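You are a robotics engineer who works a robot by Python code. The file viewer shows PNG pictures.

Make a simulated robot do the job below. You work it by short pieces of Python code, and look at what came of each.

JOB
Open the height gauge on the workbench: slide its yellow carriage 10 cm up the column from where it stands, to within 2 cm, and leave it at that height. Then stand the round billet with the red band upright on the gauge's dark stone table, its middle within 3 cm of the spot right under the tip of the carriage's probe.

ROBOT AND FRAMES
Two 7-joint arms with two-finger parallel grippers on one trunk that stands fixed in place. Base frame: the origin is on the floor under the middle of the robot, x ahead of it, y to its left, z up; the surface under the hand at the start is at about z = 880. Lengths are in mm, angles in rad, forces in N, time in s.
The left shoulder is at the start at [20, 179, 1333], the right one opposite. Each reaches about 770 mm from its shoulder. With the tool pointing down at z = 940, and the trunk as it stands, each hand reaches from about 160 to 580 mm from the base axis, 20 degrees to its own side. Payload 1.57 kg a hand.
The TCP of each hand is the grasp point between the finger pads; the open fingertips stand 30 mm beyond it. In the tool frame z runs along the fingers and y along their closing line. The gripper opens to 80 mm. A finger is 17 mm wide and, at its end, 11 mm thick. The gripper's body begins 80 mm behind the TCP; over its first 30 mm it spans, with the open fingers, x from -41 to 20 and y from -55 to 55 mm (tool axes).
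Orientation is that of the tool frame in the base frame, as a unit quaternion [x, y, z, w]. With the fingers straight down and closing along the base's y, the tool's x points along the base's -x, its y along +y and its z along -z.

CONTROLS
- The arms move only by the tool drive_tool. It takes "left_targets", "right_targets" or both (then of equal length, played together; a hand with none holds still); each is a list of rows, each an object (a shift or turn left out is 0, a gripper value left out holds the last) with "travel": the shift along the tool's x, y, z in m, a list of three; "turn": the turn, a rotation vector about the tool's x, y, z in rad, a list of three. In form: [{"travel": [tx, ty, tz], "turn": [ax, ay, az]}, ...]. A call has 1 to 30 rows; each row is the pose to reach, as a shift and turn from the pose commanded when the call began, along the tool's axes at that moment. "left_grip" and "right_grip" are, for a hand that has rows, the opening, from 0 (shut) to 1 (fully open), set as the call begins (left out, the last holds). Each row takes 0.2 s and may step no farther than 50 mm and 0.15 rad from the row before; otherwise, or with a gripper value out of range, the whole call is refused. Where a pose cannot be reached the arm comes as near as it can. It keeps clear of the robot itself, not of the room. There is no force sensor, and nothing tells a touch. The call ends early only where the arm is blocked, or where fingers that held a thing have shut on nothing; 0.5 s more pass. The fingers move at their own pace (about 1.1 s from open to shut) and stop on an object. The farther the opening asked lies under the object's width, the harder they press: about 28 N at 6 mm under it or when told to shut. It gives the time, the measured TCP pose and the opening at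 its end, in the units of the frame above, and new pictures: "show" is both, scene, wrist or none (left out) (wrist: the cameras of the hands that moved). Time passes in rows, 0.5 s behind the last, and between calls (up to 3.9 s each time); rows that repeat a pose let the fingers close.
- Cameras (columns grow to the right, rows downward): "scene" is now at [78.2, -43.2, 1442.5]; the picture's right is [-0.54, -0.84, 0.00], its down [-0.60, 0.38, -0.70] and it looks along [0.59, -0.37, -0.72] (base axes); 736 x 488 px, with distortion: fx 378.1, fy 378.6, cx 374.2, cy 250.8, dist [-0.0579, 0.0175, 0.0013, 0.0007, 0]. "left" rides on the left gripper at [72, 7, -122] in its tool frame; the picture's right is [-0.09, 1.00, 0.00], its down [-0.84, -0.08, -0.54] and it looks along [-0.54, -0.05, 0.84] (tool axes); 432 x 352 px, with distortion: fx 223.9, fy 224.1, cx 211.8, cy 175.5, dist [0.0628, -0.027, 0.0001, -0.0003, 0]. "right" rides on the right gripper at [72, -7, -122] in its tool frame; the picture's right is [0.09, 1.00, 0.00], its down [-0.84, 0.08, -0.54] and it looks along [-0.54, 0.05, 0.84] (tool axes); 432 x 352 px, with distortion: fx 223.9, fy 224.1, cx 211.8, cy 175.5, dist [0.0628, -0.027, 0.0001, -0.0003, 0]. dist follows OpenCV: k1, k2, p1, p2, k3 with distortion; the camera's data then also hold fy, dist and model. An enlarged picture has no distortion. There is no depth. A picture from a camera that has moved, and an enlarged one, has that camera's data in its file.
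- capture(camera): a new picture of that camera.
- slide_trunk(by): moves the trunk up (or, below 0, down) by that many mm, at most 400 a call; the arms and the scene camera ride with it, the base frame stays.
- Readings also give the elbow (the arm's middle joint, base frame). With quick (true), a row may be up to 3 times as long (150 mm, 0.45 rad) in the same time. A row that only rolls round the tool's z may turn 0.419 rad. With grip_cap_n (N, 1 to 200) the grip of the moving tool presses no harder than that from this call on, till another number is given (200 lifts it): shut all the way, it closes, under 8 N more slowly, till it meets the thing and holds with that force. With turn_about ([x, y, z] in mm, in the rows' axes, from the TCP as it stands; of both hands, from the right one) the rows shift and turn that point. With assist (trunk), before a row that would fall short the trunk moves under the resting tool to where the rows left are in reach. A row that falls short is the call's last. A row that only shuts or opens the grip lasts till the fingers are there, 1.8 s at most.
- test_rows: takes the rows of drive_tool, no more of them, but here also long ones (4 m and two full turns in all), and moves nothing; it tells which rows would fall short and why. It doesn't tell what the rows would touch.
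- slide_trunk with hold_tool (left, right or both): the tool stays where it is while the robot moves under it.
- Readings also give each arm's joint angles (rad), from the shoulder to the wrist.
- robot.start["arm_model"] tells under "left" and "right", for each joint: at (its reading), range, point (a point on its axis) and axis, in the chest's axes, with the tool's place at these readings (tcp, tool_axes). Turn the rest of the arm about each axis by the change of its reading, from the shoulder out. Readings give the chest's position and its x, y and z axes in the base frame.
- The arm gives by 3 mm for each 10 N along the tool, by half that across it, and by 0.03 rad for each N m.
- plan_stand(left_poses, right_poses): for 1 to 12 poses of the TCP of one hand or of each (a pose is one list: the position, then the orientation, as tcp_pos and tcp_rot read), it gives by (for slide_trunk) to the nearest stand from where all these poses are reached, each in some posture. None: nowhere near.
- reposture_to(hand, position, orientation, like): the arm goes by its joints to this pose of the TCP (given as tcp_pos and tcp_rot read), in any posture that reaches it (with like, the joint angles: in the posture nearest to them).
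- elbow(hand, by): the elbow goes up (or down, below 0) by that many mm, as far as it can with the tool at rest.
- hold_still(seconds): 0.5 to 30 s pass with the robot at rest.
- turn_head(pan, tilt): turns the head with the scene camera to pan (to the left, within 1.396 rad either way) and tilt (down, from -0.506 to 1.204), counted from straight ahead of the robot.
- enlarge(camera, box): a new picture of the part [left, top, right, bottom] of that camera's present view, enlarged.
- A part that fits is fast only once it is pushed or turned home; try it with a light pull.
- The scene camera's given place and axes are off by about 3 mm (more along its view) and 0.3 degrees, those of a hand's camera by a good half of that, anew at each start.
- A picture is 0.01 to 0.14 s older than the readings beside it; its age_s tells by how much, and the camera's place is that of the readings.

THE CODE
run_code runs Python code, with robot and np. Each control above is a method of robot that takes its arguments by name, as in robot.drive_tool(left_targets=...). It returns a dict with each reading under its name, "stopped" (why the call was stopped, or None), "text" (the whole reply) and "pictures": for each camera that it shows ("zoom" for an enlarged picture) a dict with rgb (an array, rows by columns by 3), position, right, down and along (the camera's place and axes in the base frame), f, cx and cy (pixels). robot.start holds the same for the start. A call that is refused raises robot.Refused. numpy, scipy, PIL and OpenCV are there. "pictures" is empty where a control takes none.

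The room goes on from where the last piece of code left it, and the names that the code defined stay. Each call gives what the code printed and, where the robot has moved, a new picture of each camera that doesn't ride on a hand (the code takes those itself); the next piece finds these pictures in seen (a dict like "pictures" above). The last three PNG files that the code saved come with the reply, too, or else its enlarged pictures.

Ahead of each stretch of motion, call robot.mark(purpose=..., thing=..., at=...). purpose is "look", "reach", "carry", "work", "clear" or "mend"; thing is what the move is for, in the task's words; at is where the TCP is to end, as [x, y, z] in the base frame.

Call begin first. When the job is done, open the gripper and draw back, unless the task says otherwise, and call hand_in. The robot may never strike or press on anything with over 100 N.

Request:
begin()

```text
The code runs in /workdir/runs/start0.
time_s: 0.0
left_tcp_pos: [332.5, -68.5, 1341.7]
left_tcp_rot: [-0.001, 1.0, -0.001, 0.0]
left_finger_gap: 80.2
left_joint angles: [2.166, 0.127, -1.548, 1.466, -0.99, 1.717, -1.751]
left_elbow: [262.1, 185.2, 1498.4]
right_tcp_pos: [222.8, -332.8, 1275.5]
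right_tcp_rot: [0.0, 1.0, 0.0, -0.001]
right_finger_gap: 80.1
right_joint angles: [0.77, 1.719, -0.215, 2.236, -1.117, 1.93, -2.464]
right_elbow: [12.7, -467.3, 1382.0]
trunk travel left (down, up): [-386.0, 184.0]
chest position: [0.5, 0.2, 1333.3]
chest axes: [[1.0, 0.0, 0.0], [0.0, 1.0, 0.0], [0.0, 0.0, 1.0]]
head pan, tilt: [-0.565, 0.798]
at 0 s; pictures: scene
```

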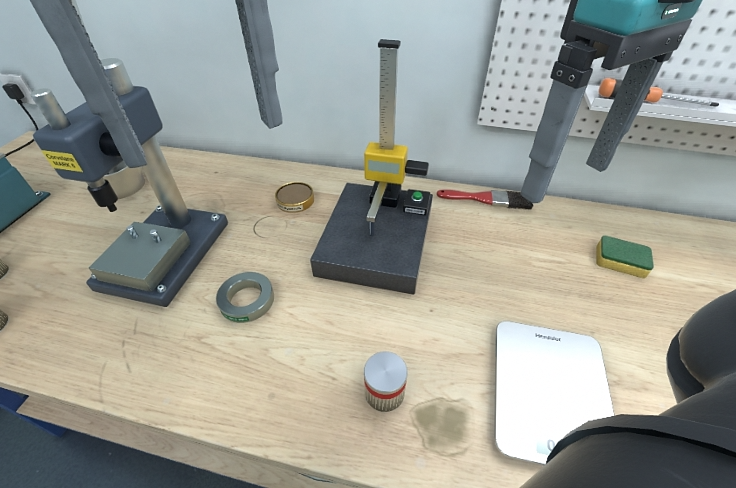

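```python
print(robot.start.keys())
print(robot.start['text'])
print(robot.start['arm_model'])
p=robot.start['pictures']['scene']
print({k:v for k,v in p.items() if k!='rgb'})
from PIL import Image
z=robot.enlarge(camera='scene',box=[300,120,460,300]); z1=z['pictures']['zoom']
print({k:v for k,v in z1.items() if k!='rgb'}, z1['rgb'].shape)
Image.fromarray(z1['rgb']).save('a.png')
z=robot.enlarge(camera='scene',box=[330,20,450,160]); z2=z['pictures']['zoom']
Image.fromarray(z2['rgb']).save('b.png')
z=robot.enlarge(camera='scene',box=[335,335,435,425]); z3=z['pictures']['zoom']
Image.fromarray(z3['rgb']).save('c.png')
```

```text
dict_keys(['stopped', 'text', 'time_s', 'left_tcp_pos', 'left_tcp_rot', 'left_finger_gap', 'left_joint angles', 'left_elbow', 'right_tcp_pos', 'right_tcp_rot', 'right_finger_gap', 'right_joint angles', 'right_elbow', 'trunk travel left (down, up)', 'chest position', 'chest axes', 'head pan, tilt', 'pictures', 'arm_model'])
time_s: 0.0
left_tcp_pos: [332.5, -68.5, 1341.7]
left_tcp_rot: [-0.001, 1.0, -0.001, 0.0]
left_finger_gap: 80.2
left_joint angles: [2.166, 0.127, -1.548, 1.466, -0.99, 1.717, -1.751]
left_elbow: [262.1, 185.2, 1498.4]
right_tcp_pos: [222.8, -332.8, 1275.5]
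right_tcp_rot: [0.0, 1.0, 0.0, -0.001]
right_finger_gap: 80.1
right_joint angles: [0.77, 1.719, -0.215, 2.236, -1.117, 1.93, -2.464]
right_elbow: [12.7, -467.3, 1382.0]
trunk travel left (down, up): [-386.0, 184.0]
chest position: [0.5, 0.2, 1333.3]
chest axes: [[1.0, 0.0, 0.0], [0.0, 1.0, 0.0], [0.0, 0.0, 1.0]]
head pan, tilt: [-0.565, 0.798]
{'left': {'at': [2.16543, 0.12758, -1.54863, 1.46573, -0.98995, 1.71775, -1.75074], 'range': [[-1.15192, 2.96706], [-0.40143, 2.56563], [-2.56563, 2.56563], [0.03491, 2.51327], [-2.86234, 2.86234], [-2.00713, 2.00713], [-3.00197, 3.00197]], 'point': [[20.0, 113.2, 0.0], [20.0, 179.2, 0.0], [91.8, 190.3, 48.5], [261.9, 188.2, 164.4], [300.1, 111.0, 192.4], [332.7, -66.8, 219.4], [332.8, -66.8, 164.4]], 'axis': [[0.0, -1.0, 0.0], [-0.5603, 0.0, 0.8283], [-0.8216, -0.1272, -0.5557], [0.5625, -0.022, -0.8265], [-0.1785, 0.9728, -0.1474], [0.9836, 0.1806, 0.0006], [-0.0007, 0.0009, 1.0]], 'slides': [False, False, False, False, False, False, False], 'tcp': [332.9, -67.0, 9.4], 'tool_axes': [[-1.0, -0.0017, -0.0007], [-0.0017, 1.0, -0.0009], [0.0007, -0.0009, -1.0]]}, 'right': {'at': [0.76969, 1.71845, -0.2138, 2.23612, -1.11753, 1.92981, -2.46528], 'range': [[-1.15192, 2.96706], [-0.40143, 2.56563], [-2.56563, 2.56563], [0.03491, 2.51327], [-2.86234, 2.86234], [-2.00713, 2.00713], [-3.00197, 3.00197]], 'point': [[20.0, -113.2, 0.0], [20.0, -179.2, 0.0], [11.1, -265.6, 9.2], [14.2, -468.1, 45.7], [89.5, -440.3, 87.6], [223.0, -333.2, 151.8], [223.0, -333.2, 96.8]], 'axis': [[0.0, -1.0, 0.0], [-0.7181, 0.0, -0.696], [-0.1023, -0.9891, 0.1056], [-0.5203, 0.1437, 0.8418], [0.7302, 0.586, 0.3513], [-0.6259, 0.7799, 0.0001], [-0.0001, 0.0001, -1.0]], 'slides': [False, False, False, False, False, False, False], 'tcp': [223.0, -333.2, -58.2], 'tool_axes':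 [[-1.0, 0.0, 0.0001], [0.0, 1.0, 0.0001], [-0.0001, 0.0001, -1.0]]}}
{'position': array([  78.2,  -43.2, 1442.5]), 'right': array([-0.5353, -0.8447,  0.    ]), 'down': array([-0.6045,  0.3831, -0.6984]), 'along': array([ 0.59  , -0.3739, -0.7157]), 'f': 378.1, 'cx': 374.2, 'cy': 250.8, 'fy': 378.6, 'dist': array([-0.0579,  0.0175,  0.0013,  0.0007,  0.    ]), 'model': 'radial', 'age_s': 0.041}
{'position': array([  78.2,  -43.2, 1442.5]), 'right': array([-0.5353, -0.8447,  0.    ]), 'down': array([-0.6045,  0.3831, -0.6984]), 'along': array([ 0.59  , -0.3739, -0.7157]), 'f': 1014.5, 'cx': 352.3, 'cy': 354.1, 'age_s': 0.041} (486, 736, 3)
at 0 s; pictures: a.png, b.png, c.png
```

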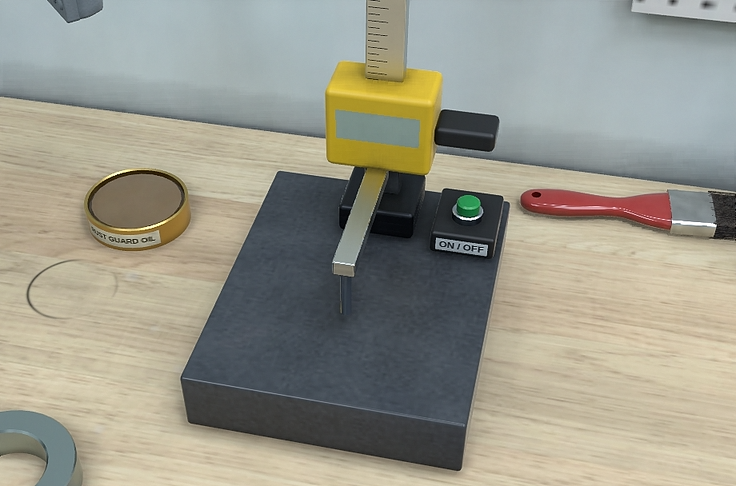

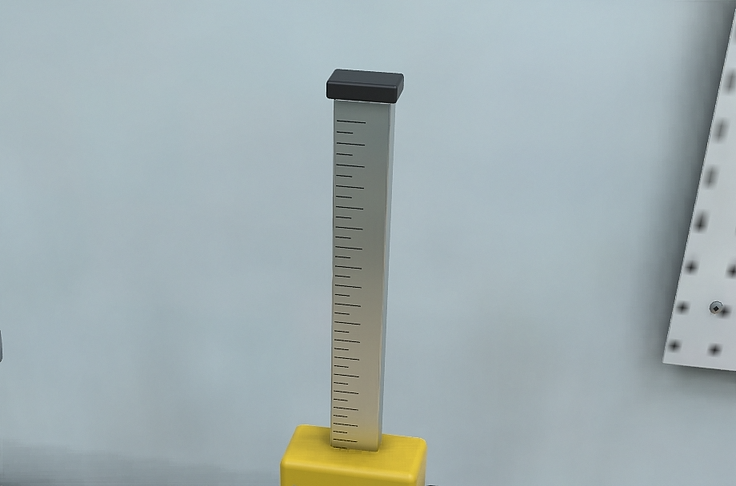

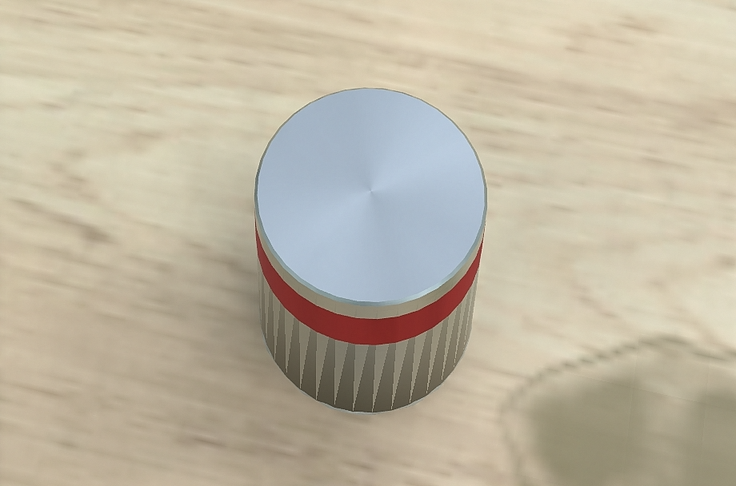

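```python
L0=robot.capture(camera='left')['pictures']['left']
R0=robot.capture(camera='right')['pictures']['right']
for n,p in (('L0',L0),('R0',R0)):
    print({k:v for k,v in p.items() if k!='rgb'})
    Image.fromarray(p['rgb']).resize((864,704),Image.LANCZOS).save(n+'.png')
S0=robot.start['pictures']['scene']
Image.fromarray(S0['rgb']).resize((1472,976),Image.LANCZOS).save('S0.png')
```

```text
{'position': array([ 261.7,  -59.9, 1464.1]), 'right': array([ 0.0916,  0.9958, -0.0014]), 'down': array([ 0.836 , -0.0762,  0.5433]), 'along': array([ 0.5409, -0.051 , -0.8395]), 'f': 223.9, 'cx': 211.8, 'cy': 175.5, 'fy': 224.1, 'dist': array([ 0.0628, -0.027 ,  0.0001, -0.0003,  0.    ]), 'model': 'radial', 'age_s': 0.019}
{'position': array([ 151. , -340. , 1397.5]), 'right': array([-9.090e-02,  9.959e-01, -1.000e-04]), 'down': array([0.8367, 0.0764, 0.5424]), 'along': array([ 0.5402,  0.0491, -0.8401]), 'f': 223.9, 'cx': 211.8, 'cy': 175.5, 'fy': 224.1, 'dist': array([ 0.0628, -0.027 ,  0.0001, -0.0003,  0.    ]), 'model': 'radial', 'age_s': 0.017}
at 0 s; pictures: L0.png, R0.png, S0.png
```

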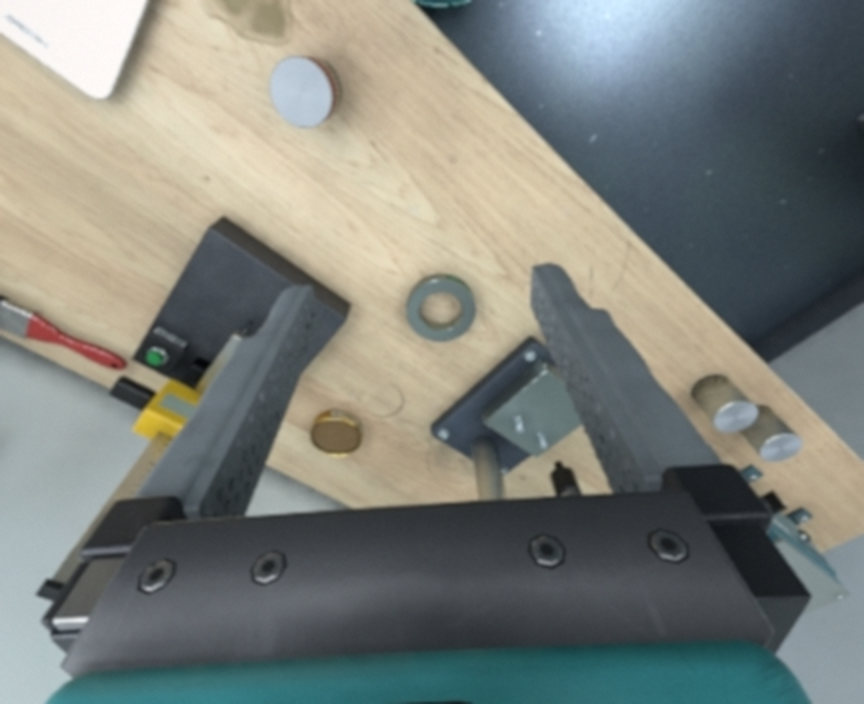

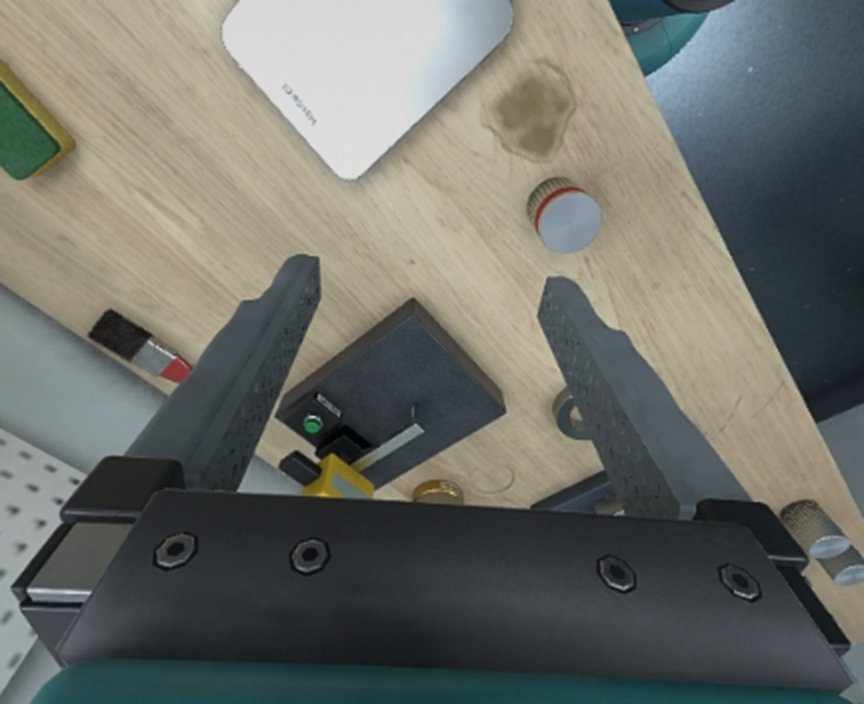

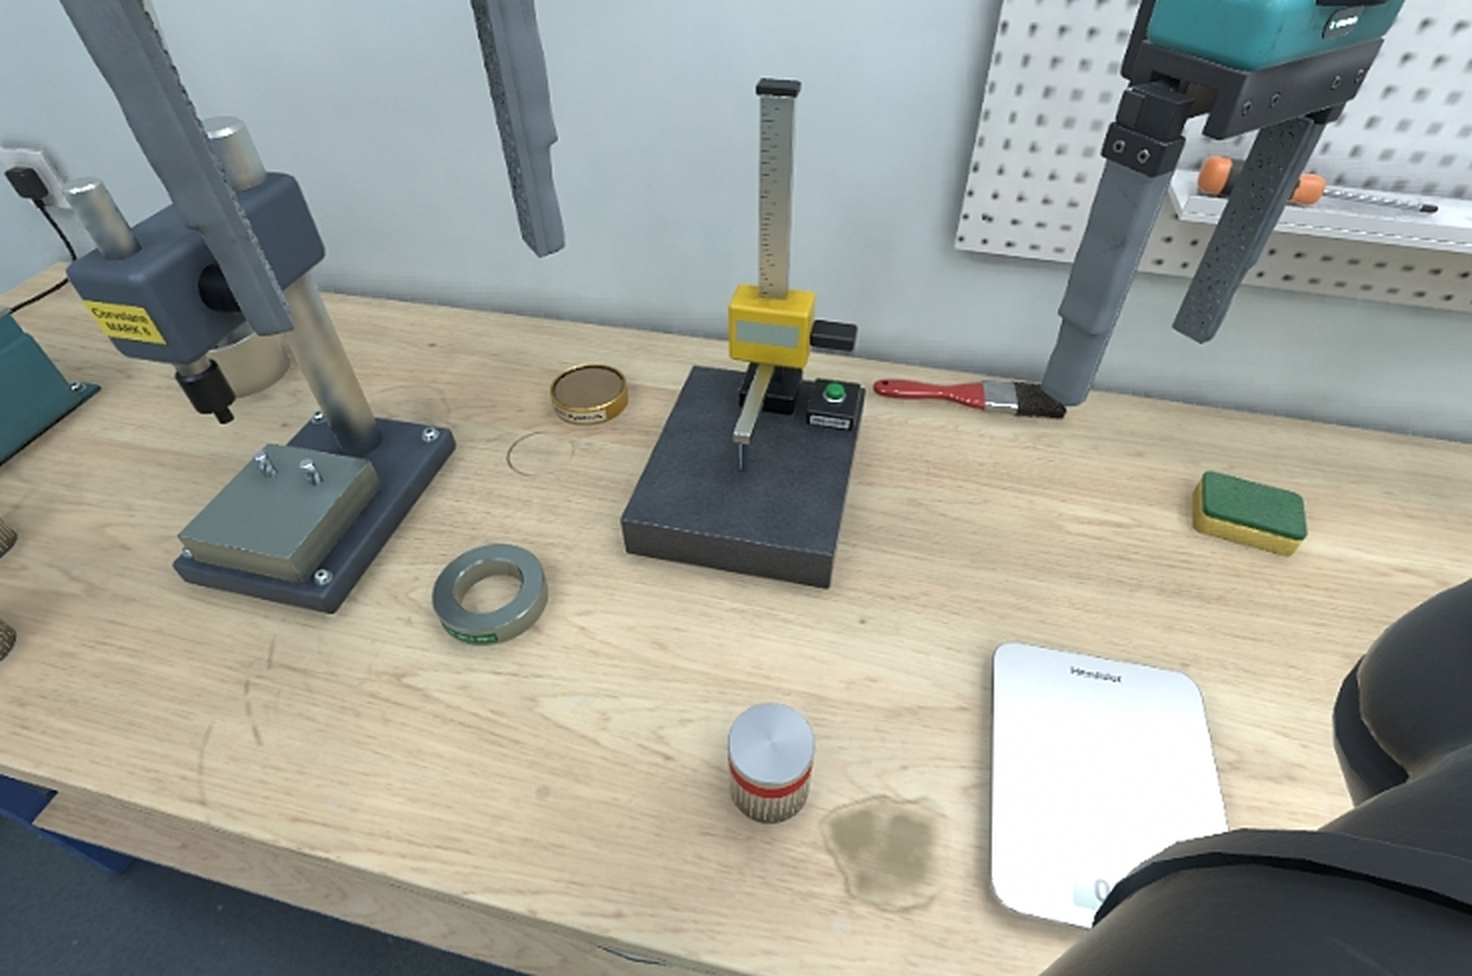

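```python
def zoom(cam,box,name):
    p=robot.enlarge(camera=cam,box=box)['pictures']['zoom']
    Image.fromarray(p['rgb']).save(name+'.png'); print(name,p['rgb'].shape,p['f'])
    return p
zr=zoom('right',[130,140,270,260],'zr')
zl=zoom('left',[40,100,190,230],'zl')
zs=zoom('scene',[350,135,440,245],'zs')
```

```text
zr (349, 432, 3) 656.6
zl (349, 432, 3) 606.1
zs (486, 736, 3) 1659.3
at 0 s; pictures: zr.png, zl.png, zs.png
```

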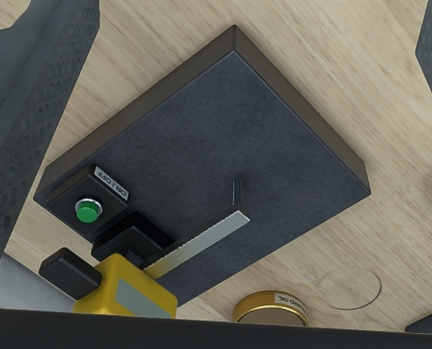

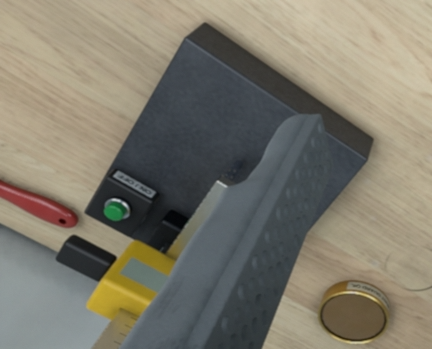

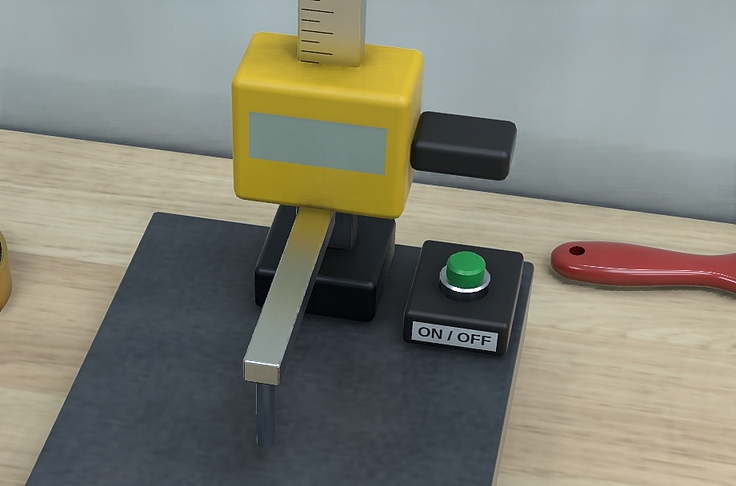

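```python
import cv2
from scipy.spatial.transform import Rotation as Rot
np.set_printoptions(precision=1,suppress=True)
def ray(p,uv):
    fy=p.get('fy',p['f'])
    if 'dist' in p:
        K=np.array([[p['f'],0,p['cx']],[0,fy,p['cy']],[0,0,1.]])
        x,y=cv2.undistortPoints(np.array([[uv]],float),K,np.array(p['dist'],float))[0,0]
    else:
        x=(uv[0]-p['cx'])/p['f'];y=(uv[1]-p['cy'])/fy
    d=x*np.array(p['right'])+y*np.array(p['down'])+np.array(p['along'])
    return np.array(p['position'],float),d/np.linalg.norm(d)
def proj(p,X):
    X=np.atleast_2d(X).astype(float)
    d=X-np.array(p['position']);c=np.stack([d@p['right'],d@p['down'],d@p['along']],1)
    fy=p.get('fy',p['f'])
    K=np.array([[p['f'],0,p['cx']],[0,fy,p['cy']],[0,0,1.]])
    return cv2.projectPoints(c,np.zeros(3),np.zeros(3),K,np.array(p.get('dist',np.zeros(5)),float))[0][:,0]
def tri(*obs):
    A=np.zeros((3,3));b=np.zeros(3);rs=[]
    for p,uv in obs:
        o,d=ray(p,uv);M=np.eye(3)-np.outer(d,d);A+=M;b+=M@o;rs.append((o,M))
    X=np.linalg.solve(A,b)
    return X,np.array([np.linalg.norm(M@(X-o)) for o,M in rs])
def onz(p,uv,z):
    o,d=ray(p,uv);return o+d*(z-o[2])/d[2]
print('FR top',tri((z1,(466,425)),(zr,(235,50)),(zl,(187,38))))
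print('FL top',tri((z1,(181,378)),(zr,(371,194)),(zl,(368,158))))
print('FR bot',tri((z1,(461,471)),(zr,(234,23)),(zl,(206,22))))
print('FL bot',tri((z1,(188,422)),(zl,(374,139))))
print('BR top',tri((z1,(509,202)),(zr,(33,199)),(zl,(84,212))))
print('button',tri((zs,(466,263)),(zr,(87,213)),(zl,(114,211))))
print('arm tip R top',tri((zs,(279,365)),(zr,(240,210)),(zl,(218,181))))
print('arm tip L top',tri((zs,(244,361)),(zr,(250,219))))
print('probe tip',tri((zs,(265,446)),(zr,(237,178))))
print('tab outer front top',tri((zs,(509,154)),(zr,(63,252)),(zl,(70,241))))
print('tab outer back top',tri((zs,(516,122)),(zr,(39,270)),(zl,(56,260))))
print('carr top front right',tri((zs,(410,103)),(zr,(102,288)),(zl,(106,283))))
print('carr top back right',tri((zs,(423,50)),(zl,(86,308))))
print('carr bot front right',tri((zs,(402,218)),(zr,(115,253)),(zl,(135,240))))
print('billet top',tri((z3,(371,190)),(R0,(569/2,222/2)),(L0,(301/2,92/2))))
```

```text
FR top (array([ 403.1, -331. ,  933.7]), array([5.6, 3.7, 5.5]))
FL top (array([ 539.2, -193. ,  934.8]), array([4.1, 1.9, 3.8]))
FR bot (array([ 403.7, -332.7,  883.3]), array([5.2, 3.6, 5.2]))
FL bot (array([ 546.6, -195.4,  881.3]), array([3.4, 3.4]))
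BR top (array([ 577.5, -506.4,  931.1]), array([5.5, 2.5, 4.5]))
button (array([ 558.9, -448. ,  965.6]), array([5.6, 2.8, 4.6]))
arm tip R top (array([ 515.9, -316.5,  996.3]), array([5.3, 3.3, 4.8]))
arm tip L top (array([ 516.4, -306.6, 1003.8]), array([1.7, 1.7]))
probe tip (array([ 519.1, -317.8,  949.2]), array([1.3, 1.3]))
tab outer front top (array([ 548.3, -455. , 1026.6]), array([8.2, 5.2, 6.5]))
tab outer back top (array([ 567.7, -475. , 1027.5]), array([6.5, 4. , 5.1]))
carr top front right (array([ 580. , -424.3, 1042.9]), array([ 9.4, 12.8,  8.5]))
carr top back right (array([ 616.4, -459. , 1045.5]), array([5., 5.]))
carr bot front right (array([ 575.1, -419.4,  994. ]), array([6. , 2.3, 5. ]))
billet top (array([ 277.3, -185.1,  951.6]), array([3.5, 4.1, 4.2]))
at 0 s; pictures: none, as the robot has not moved
```

```python
def zoom2(cam,box,name,s=2):
    p=robot.enlarge(camera=cam,box=box)['pictures']['zoom']
    im=Image.fromarray(p['rgb']); im.resize((im.width*s,im.height*s),Image.BICUBIC).save(name+'.png'); print(name,p['rgb'].shape,p['f'])
    q=dict(p); q['f']=p['f']*s; q['cx']=(p['cx']+.5)*s-.5; q['cy']=(p['cy']+.5)*s-.5; q['rgb']=np.array(Image.open(name+'.png'))
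    return q
zr2=zoom2('right',[135,190,220,255],'zr2')
zl2=zoom2('left',[50,160,130,225],'zl2')
zr3=zoom2('right',[250,80,320,135],'zr3')
```

```text
zr2 (349, 432, 3) 1145.7
zl2 (349, 432, 3) 1217.3
zr3 (349, 432, 3) 1403.6
at 0 s; pictures: zr2.png, zl2.png, zr3.png
```

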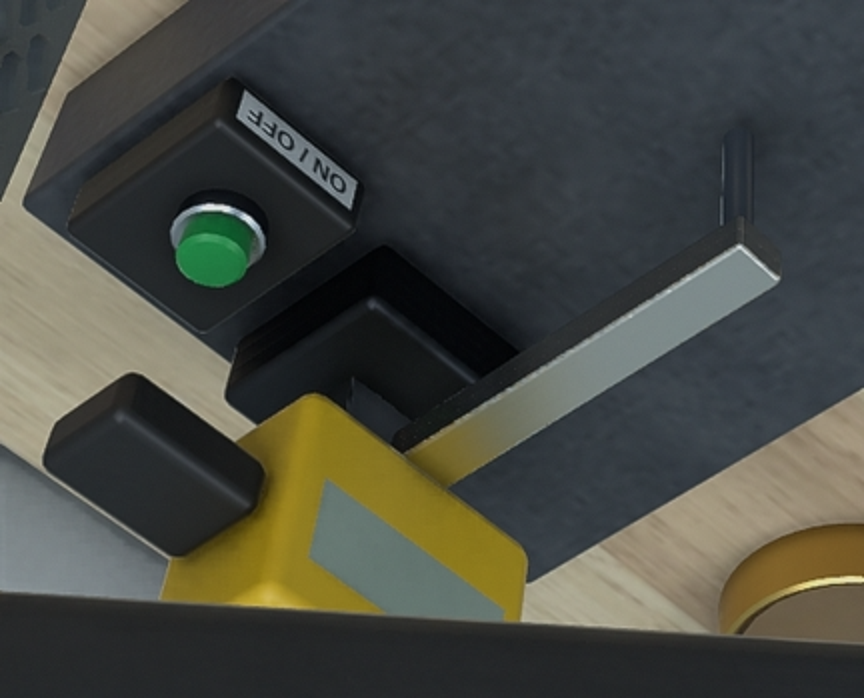

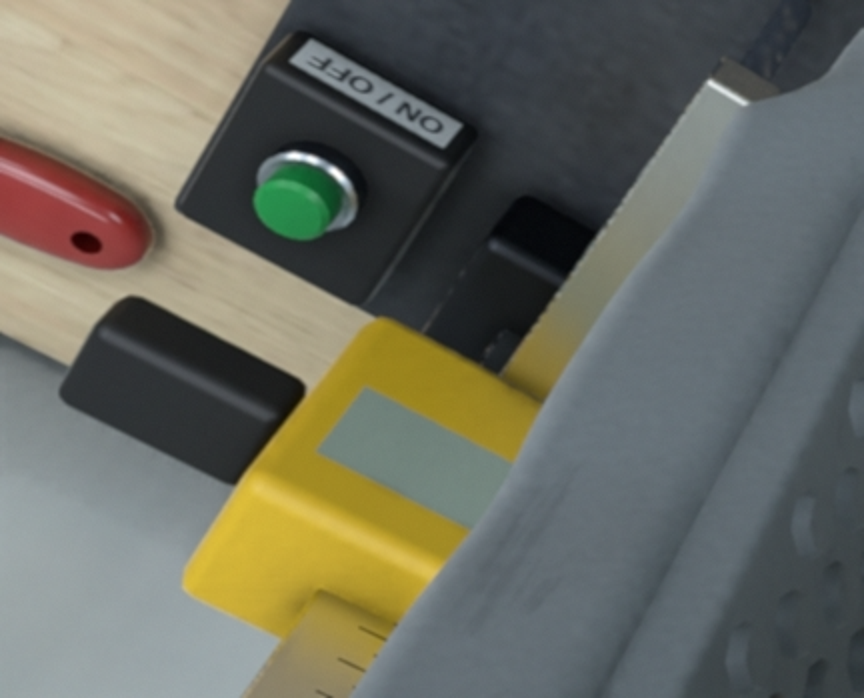

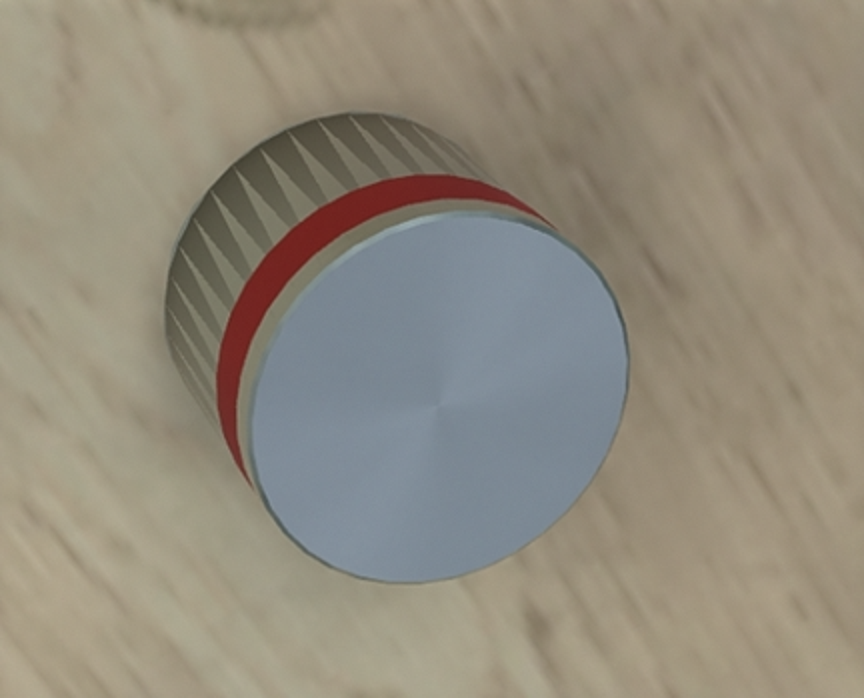

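```python
zl3=zoom2('left',[120,20,190,75],'zl3')
from scipy.optimize import least_squares
obs={
'button':[('s',zs,(466,263)),('r',zr2,(211,260)),('l',zl2,(290,214))],
'labTL':[('s',zs,(412,322)),('r',zr2,(350,210)),('l',zl2,(444,148))],
'labBL':[('s',zs,(411,340)),('r',zr2,(357,181)),('l',zl2,(463,124))],
'labTR':[('s',zs,(498,332)),('r',zr2,(237,118)),('l',zl2,(289,60))],
'labBR':[('s',zs,(496,352)),('r',zr2,(245,90)),('l',zl2,(309,37))],
'dispTR':[('s',zs,(387,128)),('r',zr2,(309,557)),('l',zl2,(318,451))],
'dispBR':[('s',zs,(385,174)),('r',zr2,(327,479)),('l',zl2,(366,387))],
'dispBL':[('s',zs,(250,158)),('r',zr2,(504,614))],
'armR':[('s',zs,(279,365)),('r',zr2,(741,245)),('l',zl2,(710,80))],
'armL':[('s',zs,(244,361)),('r',zr2,(779,279))],
'probe':[('s',zs,(265,445)),('r',zr2,(738,134))],
'hole':[('s',zs,(577,250)),('l',zl2,(87,241))],
'FRt':[('s',z1,(466,425)),('r',zr,(235,50)),('l',zl,(187,38))],
'FLt':[('s',z1,(181,378)),('r',zr,(371,194)),('l',zl,(368,158))],
'FRb':[('s',z1,(461,471)),('r',zr,(234,23)),('l',zl,(206,22))],
'BRt':[('s',zs,(534,262)),('r',zr2,(24,205))],
'tabOFT':[('s',zs,(508,155)),('r',zr2,(123,411)),('l',zl2,(105,328))],
'tabIFT':[('s',zs,(416,144)),('r',zr2,(246,503)),('l',zl2,(270,417))],
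'tabOBT':[('s',zs,(514,123)),('r',zr2,(46,464)),('l',zl2,(63,396))],
'tabOFB':[('s',zs,(505,179)),('r',zr2,(134,374)),('l',zl2,(130,297))],
'billet':[('s',z3,(371,190)),('r',zr3,(439,405))],
}
def corr(p,c):
    q=dict(p);R=Rot.from_rotvec(c[3:]).as_matrix()
    q['position']=np.array(p['position'])+c[:3]
    for k in('right','down','along'):q[k]=R@np.array(p[k])
    return q
```

```text
zl3 (349, 432, 3) 1405.2
at 0 s; pictures: zl3.png
```

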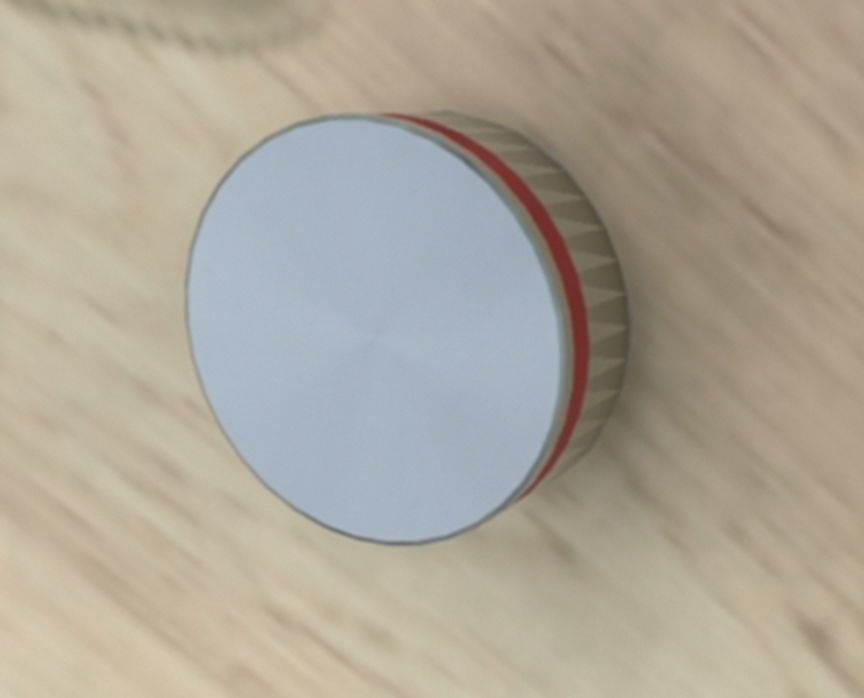

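```python
obs['billet'].append(('l',zl3,(373,340)))
def BA(obs,extra=None):
    names=list(obs)
    X0=np.array([tri(*[(p,uv) for _,p,uv in obs[n]])[0] for n in names])
    def unpack(x):
        return dict(s=x[0:6],r=x[6:12],l=x[12:18]),dict(zip(names,x[18:].reshape(-1,3)))
    def res(x):
        C,P=unpack(x);r=[]
        for k,sp,sa in(('s',3,.005),('r',2,.004),('l',2,.004)):
            r+=list(C[k][:3]/sp)+list(C[k][3:]/sa)
        for n in names:
            sg=1.5 if n.startswith(('tab','F','BR','probe')) else 0.5
            for k,p,uv in obs[n]:
                q=corr(p,C[k]);d=np.linalg.norm(P[n]-q['position'])
                r+=list((proj(q,P[n])[0]-uv)*d/q['f']/sg)
        r+=[(P['FRt'][2]-P['FLt'][2])/1,(P['FRt'][2]-P['BRt'][2])/1.5,(P['FRb'][2]-880)/5]
        return np.array(r)
    s=least_squares(res,np.r_[np.zeros(18),X0.ravel()],x_scale=np.r_[([1]*3+[.002]*3)*3,np.ones(X0.size)])
    print('cost',s.cost)
    return unpack(s.x)
C,P=BA(obs)
for k in C:print(k,C[k][:3],np.degrees(C[k][3:])*10,'(0.1deg)')
v=P['FLt']-P['FRt'];v[2]=0;v/=np.linalg.norm(v);u=np.array([v[1],-v[0],0])
print(np.degrees(np.arctan2(u[1],u[0])), np.degrees(np.arctan2(*(P['BRt']-P['FRt'])[1::-1])))
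O=(P['FLt']+P['FRt'])/2;O[2]=0
G=lambda X:np.array([(X-O)@u,(X-O)@v,X[2]])
for n in P:print(n,P[n],G(P[n]))
cs=lambda p:corr(p,C['s'])
zt=P['billet'][2]
print('diam',np.linalg.norm(onz(cs(z3),(254,197),zt)-onz(cs(z3),(487,197),zt)))
for zb in(876,880,884):
    print(zb,np.linalg.norm((onz(cs(z3),(364,412),zb)-P['billet'])[:2]))
```

```text
cost 14.853969980185518
s [ 1.2  2.3 -2.1] [0.7 1.  1.4] (0.1deg)
r [ 2.8 -1.  -1.5] [-0.5 -0.1 -0.3] (0.1deg)
l [-3.3 -0.   2.2] [-0.4  0.7 -2.2] (0.1deg)
-44.841911151149915 -45.33206758536117
button [ 559.5 -448.5  965.7] [193.7 -70.2 965.7]
labTL [ 555.7 -416.3  946.9] [168.4 -50.  946.9]
labBL [ 555.3 -416.2  936.2] [168.  -50.2 936.2]
labTR [ 526.3 -443.7  948.9] [166.8 -90.1 948.9]
labBR [ 526.1 -444.   937.5] [166.8 -90.5 937.5]
dispTR [ 577.2 -411.1 1041.3] [ 179.9  -31.1 1041.3]
dispBR [ 576.7 -410.9 1018.3] [ 179.4  -31.3 1018.3]
dispBL [ 620.6 -367.9 1017.9] [ 180.3   30.1 1017.9]
armR [ 516.8 -317.8  993.6] [ 71.3  -7.5 993.6]
armL [ 527.6 -307.8  992.6] [ 72.    7.1 992.6]
probe [ 528.7 -318.4  938.7] [ 80.1   0.4 938.7]
hole [ 603.3 -561.6  899.8] [ 304.5 -119.5  899.8]
FRt [ 403.  -331.1  931.9] [  0.  -97.3 931.9]
FLt [ 540.2 -193.2  931.8] [  0.   97.3 931.8]
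FRb [ 403.6 -332.9  881.2] [  1.6 -98.1 881.2]
BRt [ 575.5 -505.6  932.1] [245.3 -99.4 932.1]
tabOFT [ 547.5 -454.5 1028.8] [ 189.4  -82.9 1028.8]
tabIFT [ 576.  -427.8 1028.3] [ 190.9  -43.8 1028.3]
tabOBT [ 565.5 -472.7 1029.1] [ 215.1  -83.1 1029.1]
tabOFB [ 547.2 -454.7 1017.3] [ 189.4  -83.2 1017.3]
billet [ 277.6 -184.4  952.2] [-192.4  -81.6  952.2]
diam 60.17755952290186
876 27.5007580215106
880 29.038911342963402
884 30.57716247102805
at 0 s; pictures: none, as the robot has not moved
```

```python
W=lambda a,b,z:O+a*u+b*v+np.array([0,0,z])
AM=robot.start['arm_model']
def fk(q,hand='right',chest=np.array([0.5,0.2,1333.3])):
    m=AM[hand];R=np.eye(3);t=np.zeros(3);pts=[]
    for i in range(7):
        p=np.array(m['point'][i]);a=np.array(m['axis'][i]);a=a/np.linalg.norm(a)
        pts.append(R@p+t+chest)
        Ri=Rot.from_rotvec(a*(q[i]-m['at'][i])).as_matrix()
        t=R@(p-Ri@p)+t;R=R@Ri
    return R@np.array(m['tcp'])+t+chest,R@np.array(m['tool_axes']).T,np.array(pts)
def ik(pos,Rm,q0,hand='right',dz=0,w=0.01):
    m=AM[hand];lo,hi=np.array(m['range']).T;ch=np.array([0.5,0.2,1333.3+dz])
    def r(q):
        p,R,_=fk(q,hand,ch)
        return np.r_[(p-pos)/100,Rot.from_matrix(R@Rm.T).as_rotvec()*2,w*(q-q0)]
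    s=least_squares(r,np.clip(q0,lo+1e-3,hi-1e-3),bounds=(lo,hi),max_nfev=80)
    e=r(s.x)
    return s.x,np.linalg.norm(e[:3])*100,np.linalg.norm(e[3:6])/2,np.min(np.minimum(s.x-lo,hi-s.x))
def ori(yaw,pitch,roll):
    # tool z at yaw, pitched down; roll 0: camera (tool x) on top, +90: camera at right, 180: below
    y,p,r=np.radians([yaw,pitch,roll])
    z=np.array([np.cos(y)*np.cos(p),np.sin(y)*np.cos(p),-np.sin(p)])
    x=np.array([np.cos(y)*np.sin(p),np.sin(y)*np.sin(p),np.cos(p)])
    return np.stack([x,np.cross(z,x),z],1)@Rot.from_rotvec([0,0,r]).as_matrix()
np.set_printoptions(precision=2,suppress=True)
print(ori(0,0,90))
q0=np.array(robot.start['right_joint angles'])
tab=W(195,-66,1023);print(tab)
for roll in(90,-90):
  for yaw in(-45,-35,-25,-10,10):
    for dz in(0,-100):
        q,ep,er,mg=ik(tab,ori(yaw,0,roll),q0,dz=dz)
        q2,ep2,er2,mg2=ik(tab+[0,0,100],ori(yaw,0,roll),q,dz=dz)
        print(roll,yaw,dz,q,round(ep,1),round(er,2),round(mg,2),fk(q,chest=np.array([0,0,1333+dz]))[2][3],'|',round(ep2,1),round(mg2,2))
```

```text
[[ 0.  0.  1.]
 [-1. -0.  0.]
 [ 0. -1.  0.]]
[ 563.31 -446.46 1023.  ]
90 -45 0 [-1.15  2.57  0.06  1.67 -2.86  1.04 -1.91] 81.3 0.35 0.0 [ 255.34 -336.49 1406.89] | 29.7 0.0
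90 -45 -100 [-1.15  2.57  0.13  1.63 -2.86  1.23 -1.99] 29.7 0.14 0.0 [ 256.31 -334.72 1307.54] | 0.0 0.0
90 -35 0 [-1.15  2.57  0.07  1.65 -2.86  1.   -1.96] 76.5 0.36 0.0 [ 255.54 -336.14 1407.01] | 23.4 0.0
90 -35 -100 [-1.15  2.57  0.14  1.62 -2.86  1.18 -2.02] 23.4 0.18 0.0 [ 256.45 -334.44 1307.66] | 4.5 0.0
90 -25 0 [-1.15  2.57  0.09  1.63 -2.86  0.95 -2.02] 71.9 0.43 0.0 [ 255.73 -335.79 1407.13] | 19.9 0.0
90 -25 -100 [-1.15  2.57  0.16  1.59 -2.86  1.12 -2.05] 19.9 0.31 0.0 [ 256.62 -334.12 1307.8 ] | 13.0 0.0
90 -10 0 [ 1.4   1.07 -1.96  1.22 -2.86  0.3  -3.  ] 35.5 0.58 0.0 [ 178.64 -421.97 1294.49] | 29.2 0.0
90 -10 -100 [-1.15  1.93  0.72  1.56 -2.86  0.41 -3.  ] 34.5 0.46 0.0 [ 138.93 -444.83 1262.64] | 21.4 0.0
90 10 0 [ 1.07  0.68 -1.73  0.03 -2.86 -0.93 -3.  ] 39.2 0.53 0.0 [ 232.09 -339.89 1211.4 ] | 49.2 0.0
90 10 -100 [-1.15  1.92  0.67  1.34 -2.86 -0.15 -3.  ] 36.8 0.5 0.0 [ 135.33 -446.69 1260.02] | 24.2 0.0
-90 -45 0 [ 0.41  0.17  0.19  1.03 -1.68 -0.55 -2.93] 0.0 0.0 0.08 [ 158.75 -232.12 1080.95] | 0.0 0.0
-90 -45 -100 [ 1.67  0.64 -2.57  1.35 -2.86  1.4   0.88] 7.8 0.11 0.0 [ 264.19 -340.3  1233.08] | 6.1 0.0
-90 -35 0 [ 0.31  0.3   0.07  1.11 -1.54 -0.43 -2.89] 0.0 0.0 0.11 [ 132.69 -268.12 1078.09] | 0.0 0.0
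-90 -35 -100 [ 0.66 -0.26  0.98  1.49 -2.6   0.31 -2.77] 0.0 0.0 0.14 [ 208.68 -126.61 1015.71] | 0.7 0.0
-90 -25 0 [ 0.26  0.48 -0.09  1.14 -1.54 -0.35 -2.66] 0.0 0.0 0.34 [ 114.79 -311.8  1090.07] | 0.0 0.0
-90 -25 -100 [ 0.35  0.91 -0.5   1.51 -0.72 -0.69 -3.  ] 0.0 0.0 0.0 [ 108.5  -399.96 1062.65] | 0.0 0.0
-90 -10 0 [ 0.35  0.8  -0.56  1.06 -1.84 -0.41 -1.89] 0.0 0.0 1.02 [ 114.88 -378.15 1140.64] | 0.0 0.54
-90 -10 -100 [ 0.23  0.92 -0.3   1.44 -0.95 -0.26 -2.8 ] 0.0 0.0 0.2 [  88.62 -406.46 1062.04] | 0.0 0.0
-90 10 0 [ 0.71  0.88 -1.24  0.65 -2.33 -0.79 -1.  ] 0.1 0.0 0.54 [ 160.2  -387.5  1182.85] | 0.0 0.65
-90 10 -100 [ 0.71  1.18 -1.1   1.16 -2.24 -0.49 -1.1 ] 0.0 0.0 0.63 [ 116.39 -439.28 1139.96] | 0.0 0.57
at 0 s; pictures: none, as the robot has not moved
```

```python
rng=np.random.default_rng(0)
lo,hi=np.array(AM['right']['range']).T
def ikall(pos,Rm,dz=0,n=14,hand='right'):
    out=[]
    for i in range(n):
        q,ep,er,mg=ik(pos,Rm,lo+(hi-lo)*rng.uniform(.1,.9,7),hand=hand,dz=dz,w=.002)
        if ep<1 and er<.01: out.append((mg,q))
    return sorted(out,key=lambda a:-a[0])
def show(tag,pos,Rm,dz=0,k=3):
    o=ikall(pos,Rm,dz)
    if not o: print(tag,'none')
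    for mg,q in o[:k]: print(tag,round(mg,2),q,fk(q,chest=np.array([0,0,1333+dz]))[2][3].round())
for roll in(90,-90):
  for yaw in(-35,-20,0):
    show(('tab',roll,yaw),tab,ori(yaw,0,roll))
bil=np.array([277.6,-184.4,925]);plc=np.array([528.7,-318.4,975])
for roll in(0,180):
  for pitch in(30,45):
    for yaw in(-20,10,40):
        show(('place',roll,pitch,yaw),plc,ori(yaw,pitch,roll),k=1)
    for yaw in(20,50,80):
        show(('pick',roll,pitch,yaw),bil,ori(yaw,pitch,roll),k=1)
```

```text
('tab', 90, -35) 1.08 [ 0.53  0.74 -0.89  1.11 -0.93 -0.92  0.52] [ 152. -360. 1144.]
('tab', 90, -35) 1.04 [ 0.6   0.77 -1.03  1.11 -0.87 -0.97  0.57] [ 158. -366. 1155.]
('tab', 90, -35) 0.74 [ 0.31  0.34  0.    1.11 -1.48 -0.47  0.26] [ 131. -277. 1081.]
('tab', 90, -20) 1.09 [ 0.35  0.76 -0.57  1.13 -1.35 -0.54  0.75] [ 119. -368. 1133.]
('tab', 90, -20) 1.02 [ 0.82  0.94 -1.54  1.13 -0.94 -0.89  0.99] [ 164. -397. 1201.]
('tab', 90, -20) 0.93 [ 0.87  0.94 -1.63  1.13 -0.91 -0.92  1.01] [ 168. -397. 1206.]
('tab', 90, 0) 0.88 [ 0.73  0.96 -1.39  0.91 -1.74 -0.7   1.66] [ 150. -403. 1196.]
('tab', 90, 0) 0.88 [ 0.79  0.97 -1.52  0.91 -1.67 -0.74  1.66] [ 155. -403. 1202.]
('tab', 90, 0) 0.88 [ 0.62  0.94 -1.15  0.91 -1.91 -0.63  1.69] [ 141. -400. 1183.]
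('tab', -90, -35) 0.85 [ 0.39  0.61 -0.51  1.11  2.01  0.76  0.4 ] [ 137. -335. 1114.]
('tab', -90, -35) 0.62 [ 1.07  0.8  -1.95  1.11 -0.46 -1.19 -2.25] [ 209. -370. 1218.]
('tab', -90, -35) 0.59 [ 0.6   0.77 -1.03  1.11  2.28  0.97  0.57] [ 158. -366. 1155.]
('tab', -90, -20) 1.09 [ 0.31  0.7  -0.43  1.13  1.71  0.47  0.72] [ 114. -358. 1121.]
('tab', -90, -20) 0.97 [ 0.26  0.57 -0.17  1.13  1.49  0.32  0.71] [ 110. -331. 1100.]
('tab', -90, -20) 0.91 [ 0.25  0.51 -0.06  1.13  1.35  0.25  0.75] [ 110. -319. 1092.]
('tab', -90, 0) 0.88 [ 0.74  0.97 -1.41  0.91 -1.73 -0.7  -1.48] [ 151. -403. 1197.]
('tab', -90, 0) 0.88 [ 0.63  0.95 -1.18  0.91 -1.89 -0.63 -1.45] [ 142. -400. 1185.]
('tab', -90, 0) 0.88 [ 0.86  0.97 -1.65  0.91 -1.59 -0.77 -1.49] [ 161. -403. 1208.]
('place', 0, 30, -20) 0.9 [ 0.44  0.83 -0.85  1.61 -0.17 -0.92 -1.73] [ 127. -380. 1150.]
('place', 0, 30, 10) 1.01 [ 0.9   1.11 -1.56  1.5  -0.47 -0.27 -1.22] [ 143. -427. 1237.]
('place', 0, 30, 40) 0.99 [ 0.59  0.93 -0.83  1.03 -0.79  0.68 -1.51] [ 143. -400. 1185.]
('pick', 0, 30, 20) 0.39 [-0.74  0.13  0.17  2.13  0.98 -0.53  2.22] [-153. -222. 1101.]
('pick', 0, 30, 50) 0.58 [-0.38  1.18 -0.58  1.94 -0.16  0.18 -2.36] [  -4. -443. 1208.]
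('pick', 0, 30, 80) 0.86 [ 0.27  1.21 -1.1   1.66 -0.56  0.71 -2.07] [  66. -443. 1216.]
('place', 0, 45, -20) 0.93 [ 0.65  0.89 -0.98  1.59  0.3  -1.   -1.94] [ 155. -390. 1182.]
('place', 0, 45, 10) 0.69 [ 1.14  1.09 -1.7   1.49  0.74 -0.35 -2.32] [ 164. -424. 1262.]
('place', 0, 45, 40) 1.08 [ 0.6   0.87 -0.63  1.12 -1.48  0.86 -0.98] [ 151. -392. 1181.]
('pick', 0, 45, 20) 0.25 [-0.57  0.88 -0.34  2.26  0.01 -0.65 -2.5 ] [ -62. -398. 1157.]
('pick', 0, 45, 50) 0.41 [-0.39  0.01  0.44  2.1   0.92 -1.47  1.92] [ -67. -195. 1054.]
('pick', 0, 45, 80) 0.65 [-0.28  0.63  0.04  1.87  1.38 -1.35  1.79] [ -17. -351. 1099.]
('place', 180, 30, -20) 0.9 [ 0.19  0.54 -0.32  1.61 -0.2  -0.85  0.93] [  95. -321. 1088.]
('place', 180, 30, 10) 1.02 [ 0.15  0.69 -0.2   1.5   0.83 -0.49 -0.15] [  81. -360. 1111.]
('place', 180, 30, 40) 0.99 [ 0.83  1.   -1.32  1.03 -0.32  0.59  1.4 ] [ 158. -410. 1217.]
('pick', 180, 30, 20) 0.39 [-0.46  1.05 -0.67  2.13  2.16  0.53 -1.47] [ -31. -424. 1181.]
('pick', 180, 30, 50) 0.58 [ 0.75  1.31 -1.94  1.94  1.24  0.42 -0.42] [  81. -454. 1253.]
('pick', 180, 30, 80) 0.86 [-0.26  0.8  -0.13  1.66  1.87 -1.14 -1.67] [  -6. -385. 1127.]
('place', 180, 45, -20) 0.93 [ 0.61  0.87 -0.91  1.59  0.29 -1.01  1.16] [ 152. -387. 1174.]
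('place', 180, 45, 10) 1.02 [ 0.42  0.9  -0.58  1.49  0.84 -0.69  0.17] [ 120. -397. 1165.]
('place', 180, 45, 40) 1.03 [ 1.04  1.02 -1.5   1.12 -0.85  0.57  1.97] [ 173. -412. 1245.]
('pick', 180, 45, 20) 0.25 [-0.6  -0.11  0.29  2.26  0.59 -1.05 -0.76] [-120. -155. 1077.]
('pick', 180, 45, 50) 0.41 [-0.53  0.93 -0.15  2.1   1.12 -0.59 -0.63] [ -46. -410. 1166.]
('pick', 180, 45, 80) 0.65 [-0.18  1.04 -0.38  1.87  1.67 -0.9  -1.33] [  18. -424. 1173.]
at 0 s; pictures: none, as the robot has not moved
```

```python
from scipy.spatial.transform import Slerp
cmd={'p':np.array(robot.start['right_tcp_pos'],float),'R':Rot.from_quat(robot.start['right_tcp_rot']).as_matrix()}
def rows(poses):
    return [{'travel':(cmd['R'].T@(p-cmd['p'])/1000).tolist(),'turn':Rot.from_matrix(cmd['R'].T@R).as_rotvec().tolist()} for p,R in poses]
def bez(pts,t):
    pts=[np.array(p,float) for p in pts]
    while len(pts)>1: pts=[a*(1-t)+b*t for a,b in zip(pts,pts[1:])]
    return pts[0]
def ease(n,k=.5):
    t=np.arange(1,n+1)/n
    return (1-k)*t+k*(3*t*t-2*t**3)
def path(ctrl,R1,n,rs=(0,1),k=.6):
    sl=Slerp([0,1],Rot.from_matrix([cmd['R'],R1]))
    return [(bez([cmd['p']]+list(ctrl),t),sl(np.clip((t-rs[0])/(rs[1]-rs[0]),0,1)).as_matrix()) for t in ease(n,k)]
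def steps(poses):
    a=[(cmd['p'],cmd['R'])]+poses
    return max(np.linalg.norm(b[0]-c[0]) for b,c in zip(a,a[1:])),max(Rot.from_matrix(b[1].T@c[1]).magnitude() for b,c in zip(a,a[1:]))
def go(poses,**kw):
    r=robot.drive_tool(right_targets=rows(poses),**kw)
    cmd['p'],cmd['R']=poses[-1][0].copy(),poses[-1][1].copy()
    print(r['text']);print('stopped',r['stopped'])
    print('err',np.array(r['right_tcp_pos'])-cmd['p'],np.degrees((Rot.from_quat(r['right_tcp_rot'])*Rot.from_matrix(cmd['R']).inv()).as_rotvec()))
    return r
Rt=ori(-20,0,-90);tab=W(191,-71,1023);pre=tab-Rt[:,2]*65
print(tab,pre,G(pre))
ps=path([cmd['p']+[90,-50,-30],pre-Rt[:,2]*70+[0,0,25],pre],Rt,24,rs=(0,.92))
print(steps(ps))
print(robot.test_rows(right_targets=rows(ps))['text'])
q=q0.copy()
for p,R in ps:
    q,ep,er,mg=ik(p,R,q)
    print(p.round(),q,round(ep,1),round(mg,2),'tip',G(p+R[:,2]*30).round(),'cam',G(p+R@[72,-7,-122]).round())
```

```text
[ 556.95 -447.18 1023.  ] [ 495.87 -424.95 1023.  ] [ 132.01  -98.31 1023.  ]
(np.float64(24.63251646401106), 0.13564841046236706)
every row is in reach
[ 228. -336. 1274.] [ 0.81  1.77 -0.29  2.23 -1.12  1.85 -2.49] 0.0 0.15 tip [-121. -223. 1244.] cam [-169. -282. 1393.]
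[ 235. -339. 1270.] [ 0.86  1.82 -0.38  2.22 -1.13  1.77 -2.51] 0.0 0.24 tip [-113. -219. 1241.] cam [-165. -284. 1387.]
[ 244. -344. 1266.] [ 0.9   1.87 -0.47  2.21 -1.13  1.66 -2.52] 0.0 0.3 tip [-103. -214. 1236.] cam [-161. -285. 1378.]
[ 254. -348. 1260.] [ 0.94  1.91 -0.56  2.21 -1.14  1.55 -2.52] 0.0 0.31 tip [ -92. -209. 1230.] cam [-155. -285. 1366.]
[ 265. -353. 1252.] [ 0.97  1.95 -0.66  2.21 -1.16  1.43 -2.52] 0.0 0.31 tip [ -80. -202. 1223.] cam [-150. -284. 1352.]
[ 278. -359. 1242.] [ 1.    1.99 -0.76  2.21 -1.18  1.29 -2.51] 0.0 0.3 tip [ -66. -195. 1214.] cam [-144. -282. 1335.]
[ 291. -364. 1230.] [ 1.02  2.01 -0.86  2.21 -1.21  1.13 -2.48] 0.0 0.3 tip [ -51. -187. 1203.] cam [-138. -279. 1314.]
[ 306. -369. 1216.] [ 1.03  2.03 -0.97  2.22 -1.25  0.96 -2.44] 0.0 0.29 tip [ -36. -178. 1190.] cam [-131. -273. 1292.]
[ 321. -374. 1200.] [ 1.03  2.03 -1.08  2.22 -1.3   0.78 -2.39] 0.0 0.29 tip [ -20. -169. 1176.] cam [-124. -265. 1267.]
[ 337. -379. 1183.] [ 1.01  2.02 -1.18  2.22 -1.39  0.59 -2.29] 0.0 0.29 tip [  -3. -160. 1161.] cam [-117. -256. 1240.]
[ 352. -384. 1166.] [ 0.99  1.99 -1.28  2.21 -1.56  0.4  -2.11] 0.0 0.3 tip [  13. -151. 1146.] cam [-110. -244. 1213.]
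[ 368. -389. 1147.] [ 1.14  1.93 -1.5   2.19 -1.93  0.29 -1.77] 0.0 0.32 tip [  30. -143. 1130.] cam [-103. -231. 1185.]
[ 384. -393. 1129.] [ 1.54  1.89 -1.92  2.16 -2.37  0.27 -1.38] 0.0 0.36 tip [  46. -134. 1114.] cam [ -95. -215. 1158.]
[ 399. -397. 1112.] [ 2.05  1.93 -2.41  2.11 -2.67  0.29 -1.16] 0.0 0.15 tip [  62. -126. 1099.] cam [ -86. -199. 1132.]
[ 414. -401. 1095.] [ 2.19  1.94 -2.57  2.05 -2.86  0.27 -0.94] 10.2 0.0 tip [  77. -119. 1084.] cam [ -77. -182. 1108.]
[ 428. -405. 1080.] [ 2.19  1.92 -2.57  2.01 -2.86  0.24 -0.84] 28.4 0.0 tip [  91. -113. 1071.] cam [ -68. -165. 1087.]
[ 441. -408. 1066.] [ 2.19  1.91 -2.57  1.99 -2.86  0.24 -0.75] 45.0 0.0 tip [ 104. -107. 1060.] cam [ -59. -148. 1068.]
[ 452. -411. 1054.] [ 2.19  1.88 -2.57  1.97 -2.86  0.25 -0.65] 59.4 0.0 tip [ 116. -103. 1050.] cam [ -50. -132. 1053.]
[ 463. -414. 1045.] [ 2.19  1.85 -2.57  1.95 -2.86  0.28 -0.54] 70.6 0.0 tip [ 127.  -99. 1042.] cam [ -41. -117. 1041.]
[ 472. -417. 1037.] [ 2.18  1.77 -2.57  1.92 -2.86  0.33 -0.4 ] 76.3 0.0 tip [ 136.  -96. 1036.] cam [ -32. -103. 1031.]
[ 480. -420. 1032.] [-0.05  0.21  0.36  1.58 -2.86  0.04 -1.64] 0.0 0.0 tip [ 144.  -93. 1032.] cam [ -24.  -92. 1025.]
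[ 487. -422. 1027.] [-0.03  0.22  0.35  1.54 -2.86  0.02 -1.63] 0.0 0.0 tip [ 150.  -90. 1027.] cam [ -18.  -88. 1020.]
[ 492. -424. 1025.] [-0.01  0.23  0.34  1.51 -2.86  0.   -1.63] 0.0 0.0 tip [ 155.  -87. 1025.] cam [ -13.  -86. 1018.]
[ 496. -425. 1023.] [ 0.    0.23  0.34  1.48 -2.86 -0.01 -1.63] 0.0 0.0 tip [ 159.  -86. 1023.] cam [  -9.  -84. 1016.]
at 0 s; pictures: scene
```

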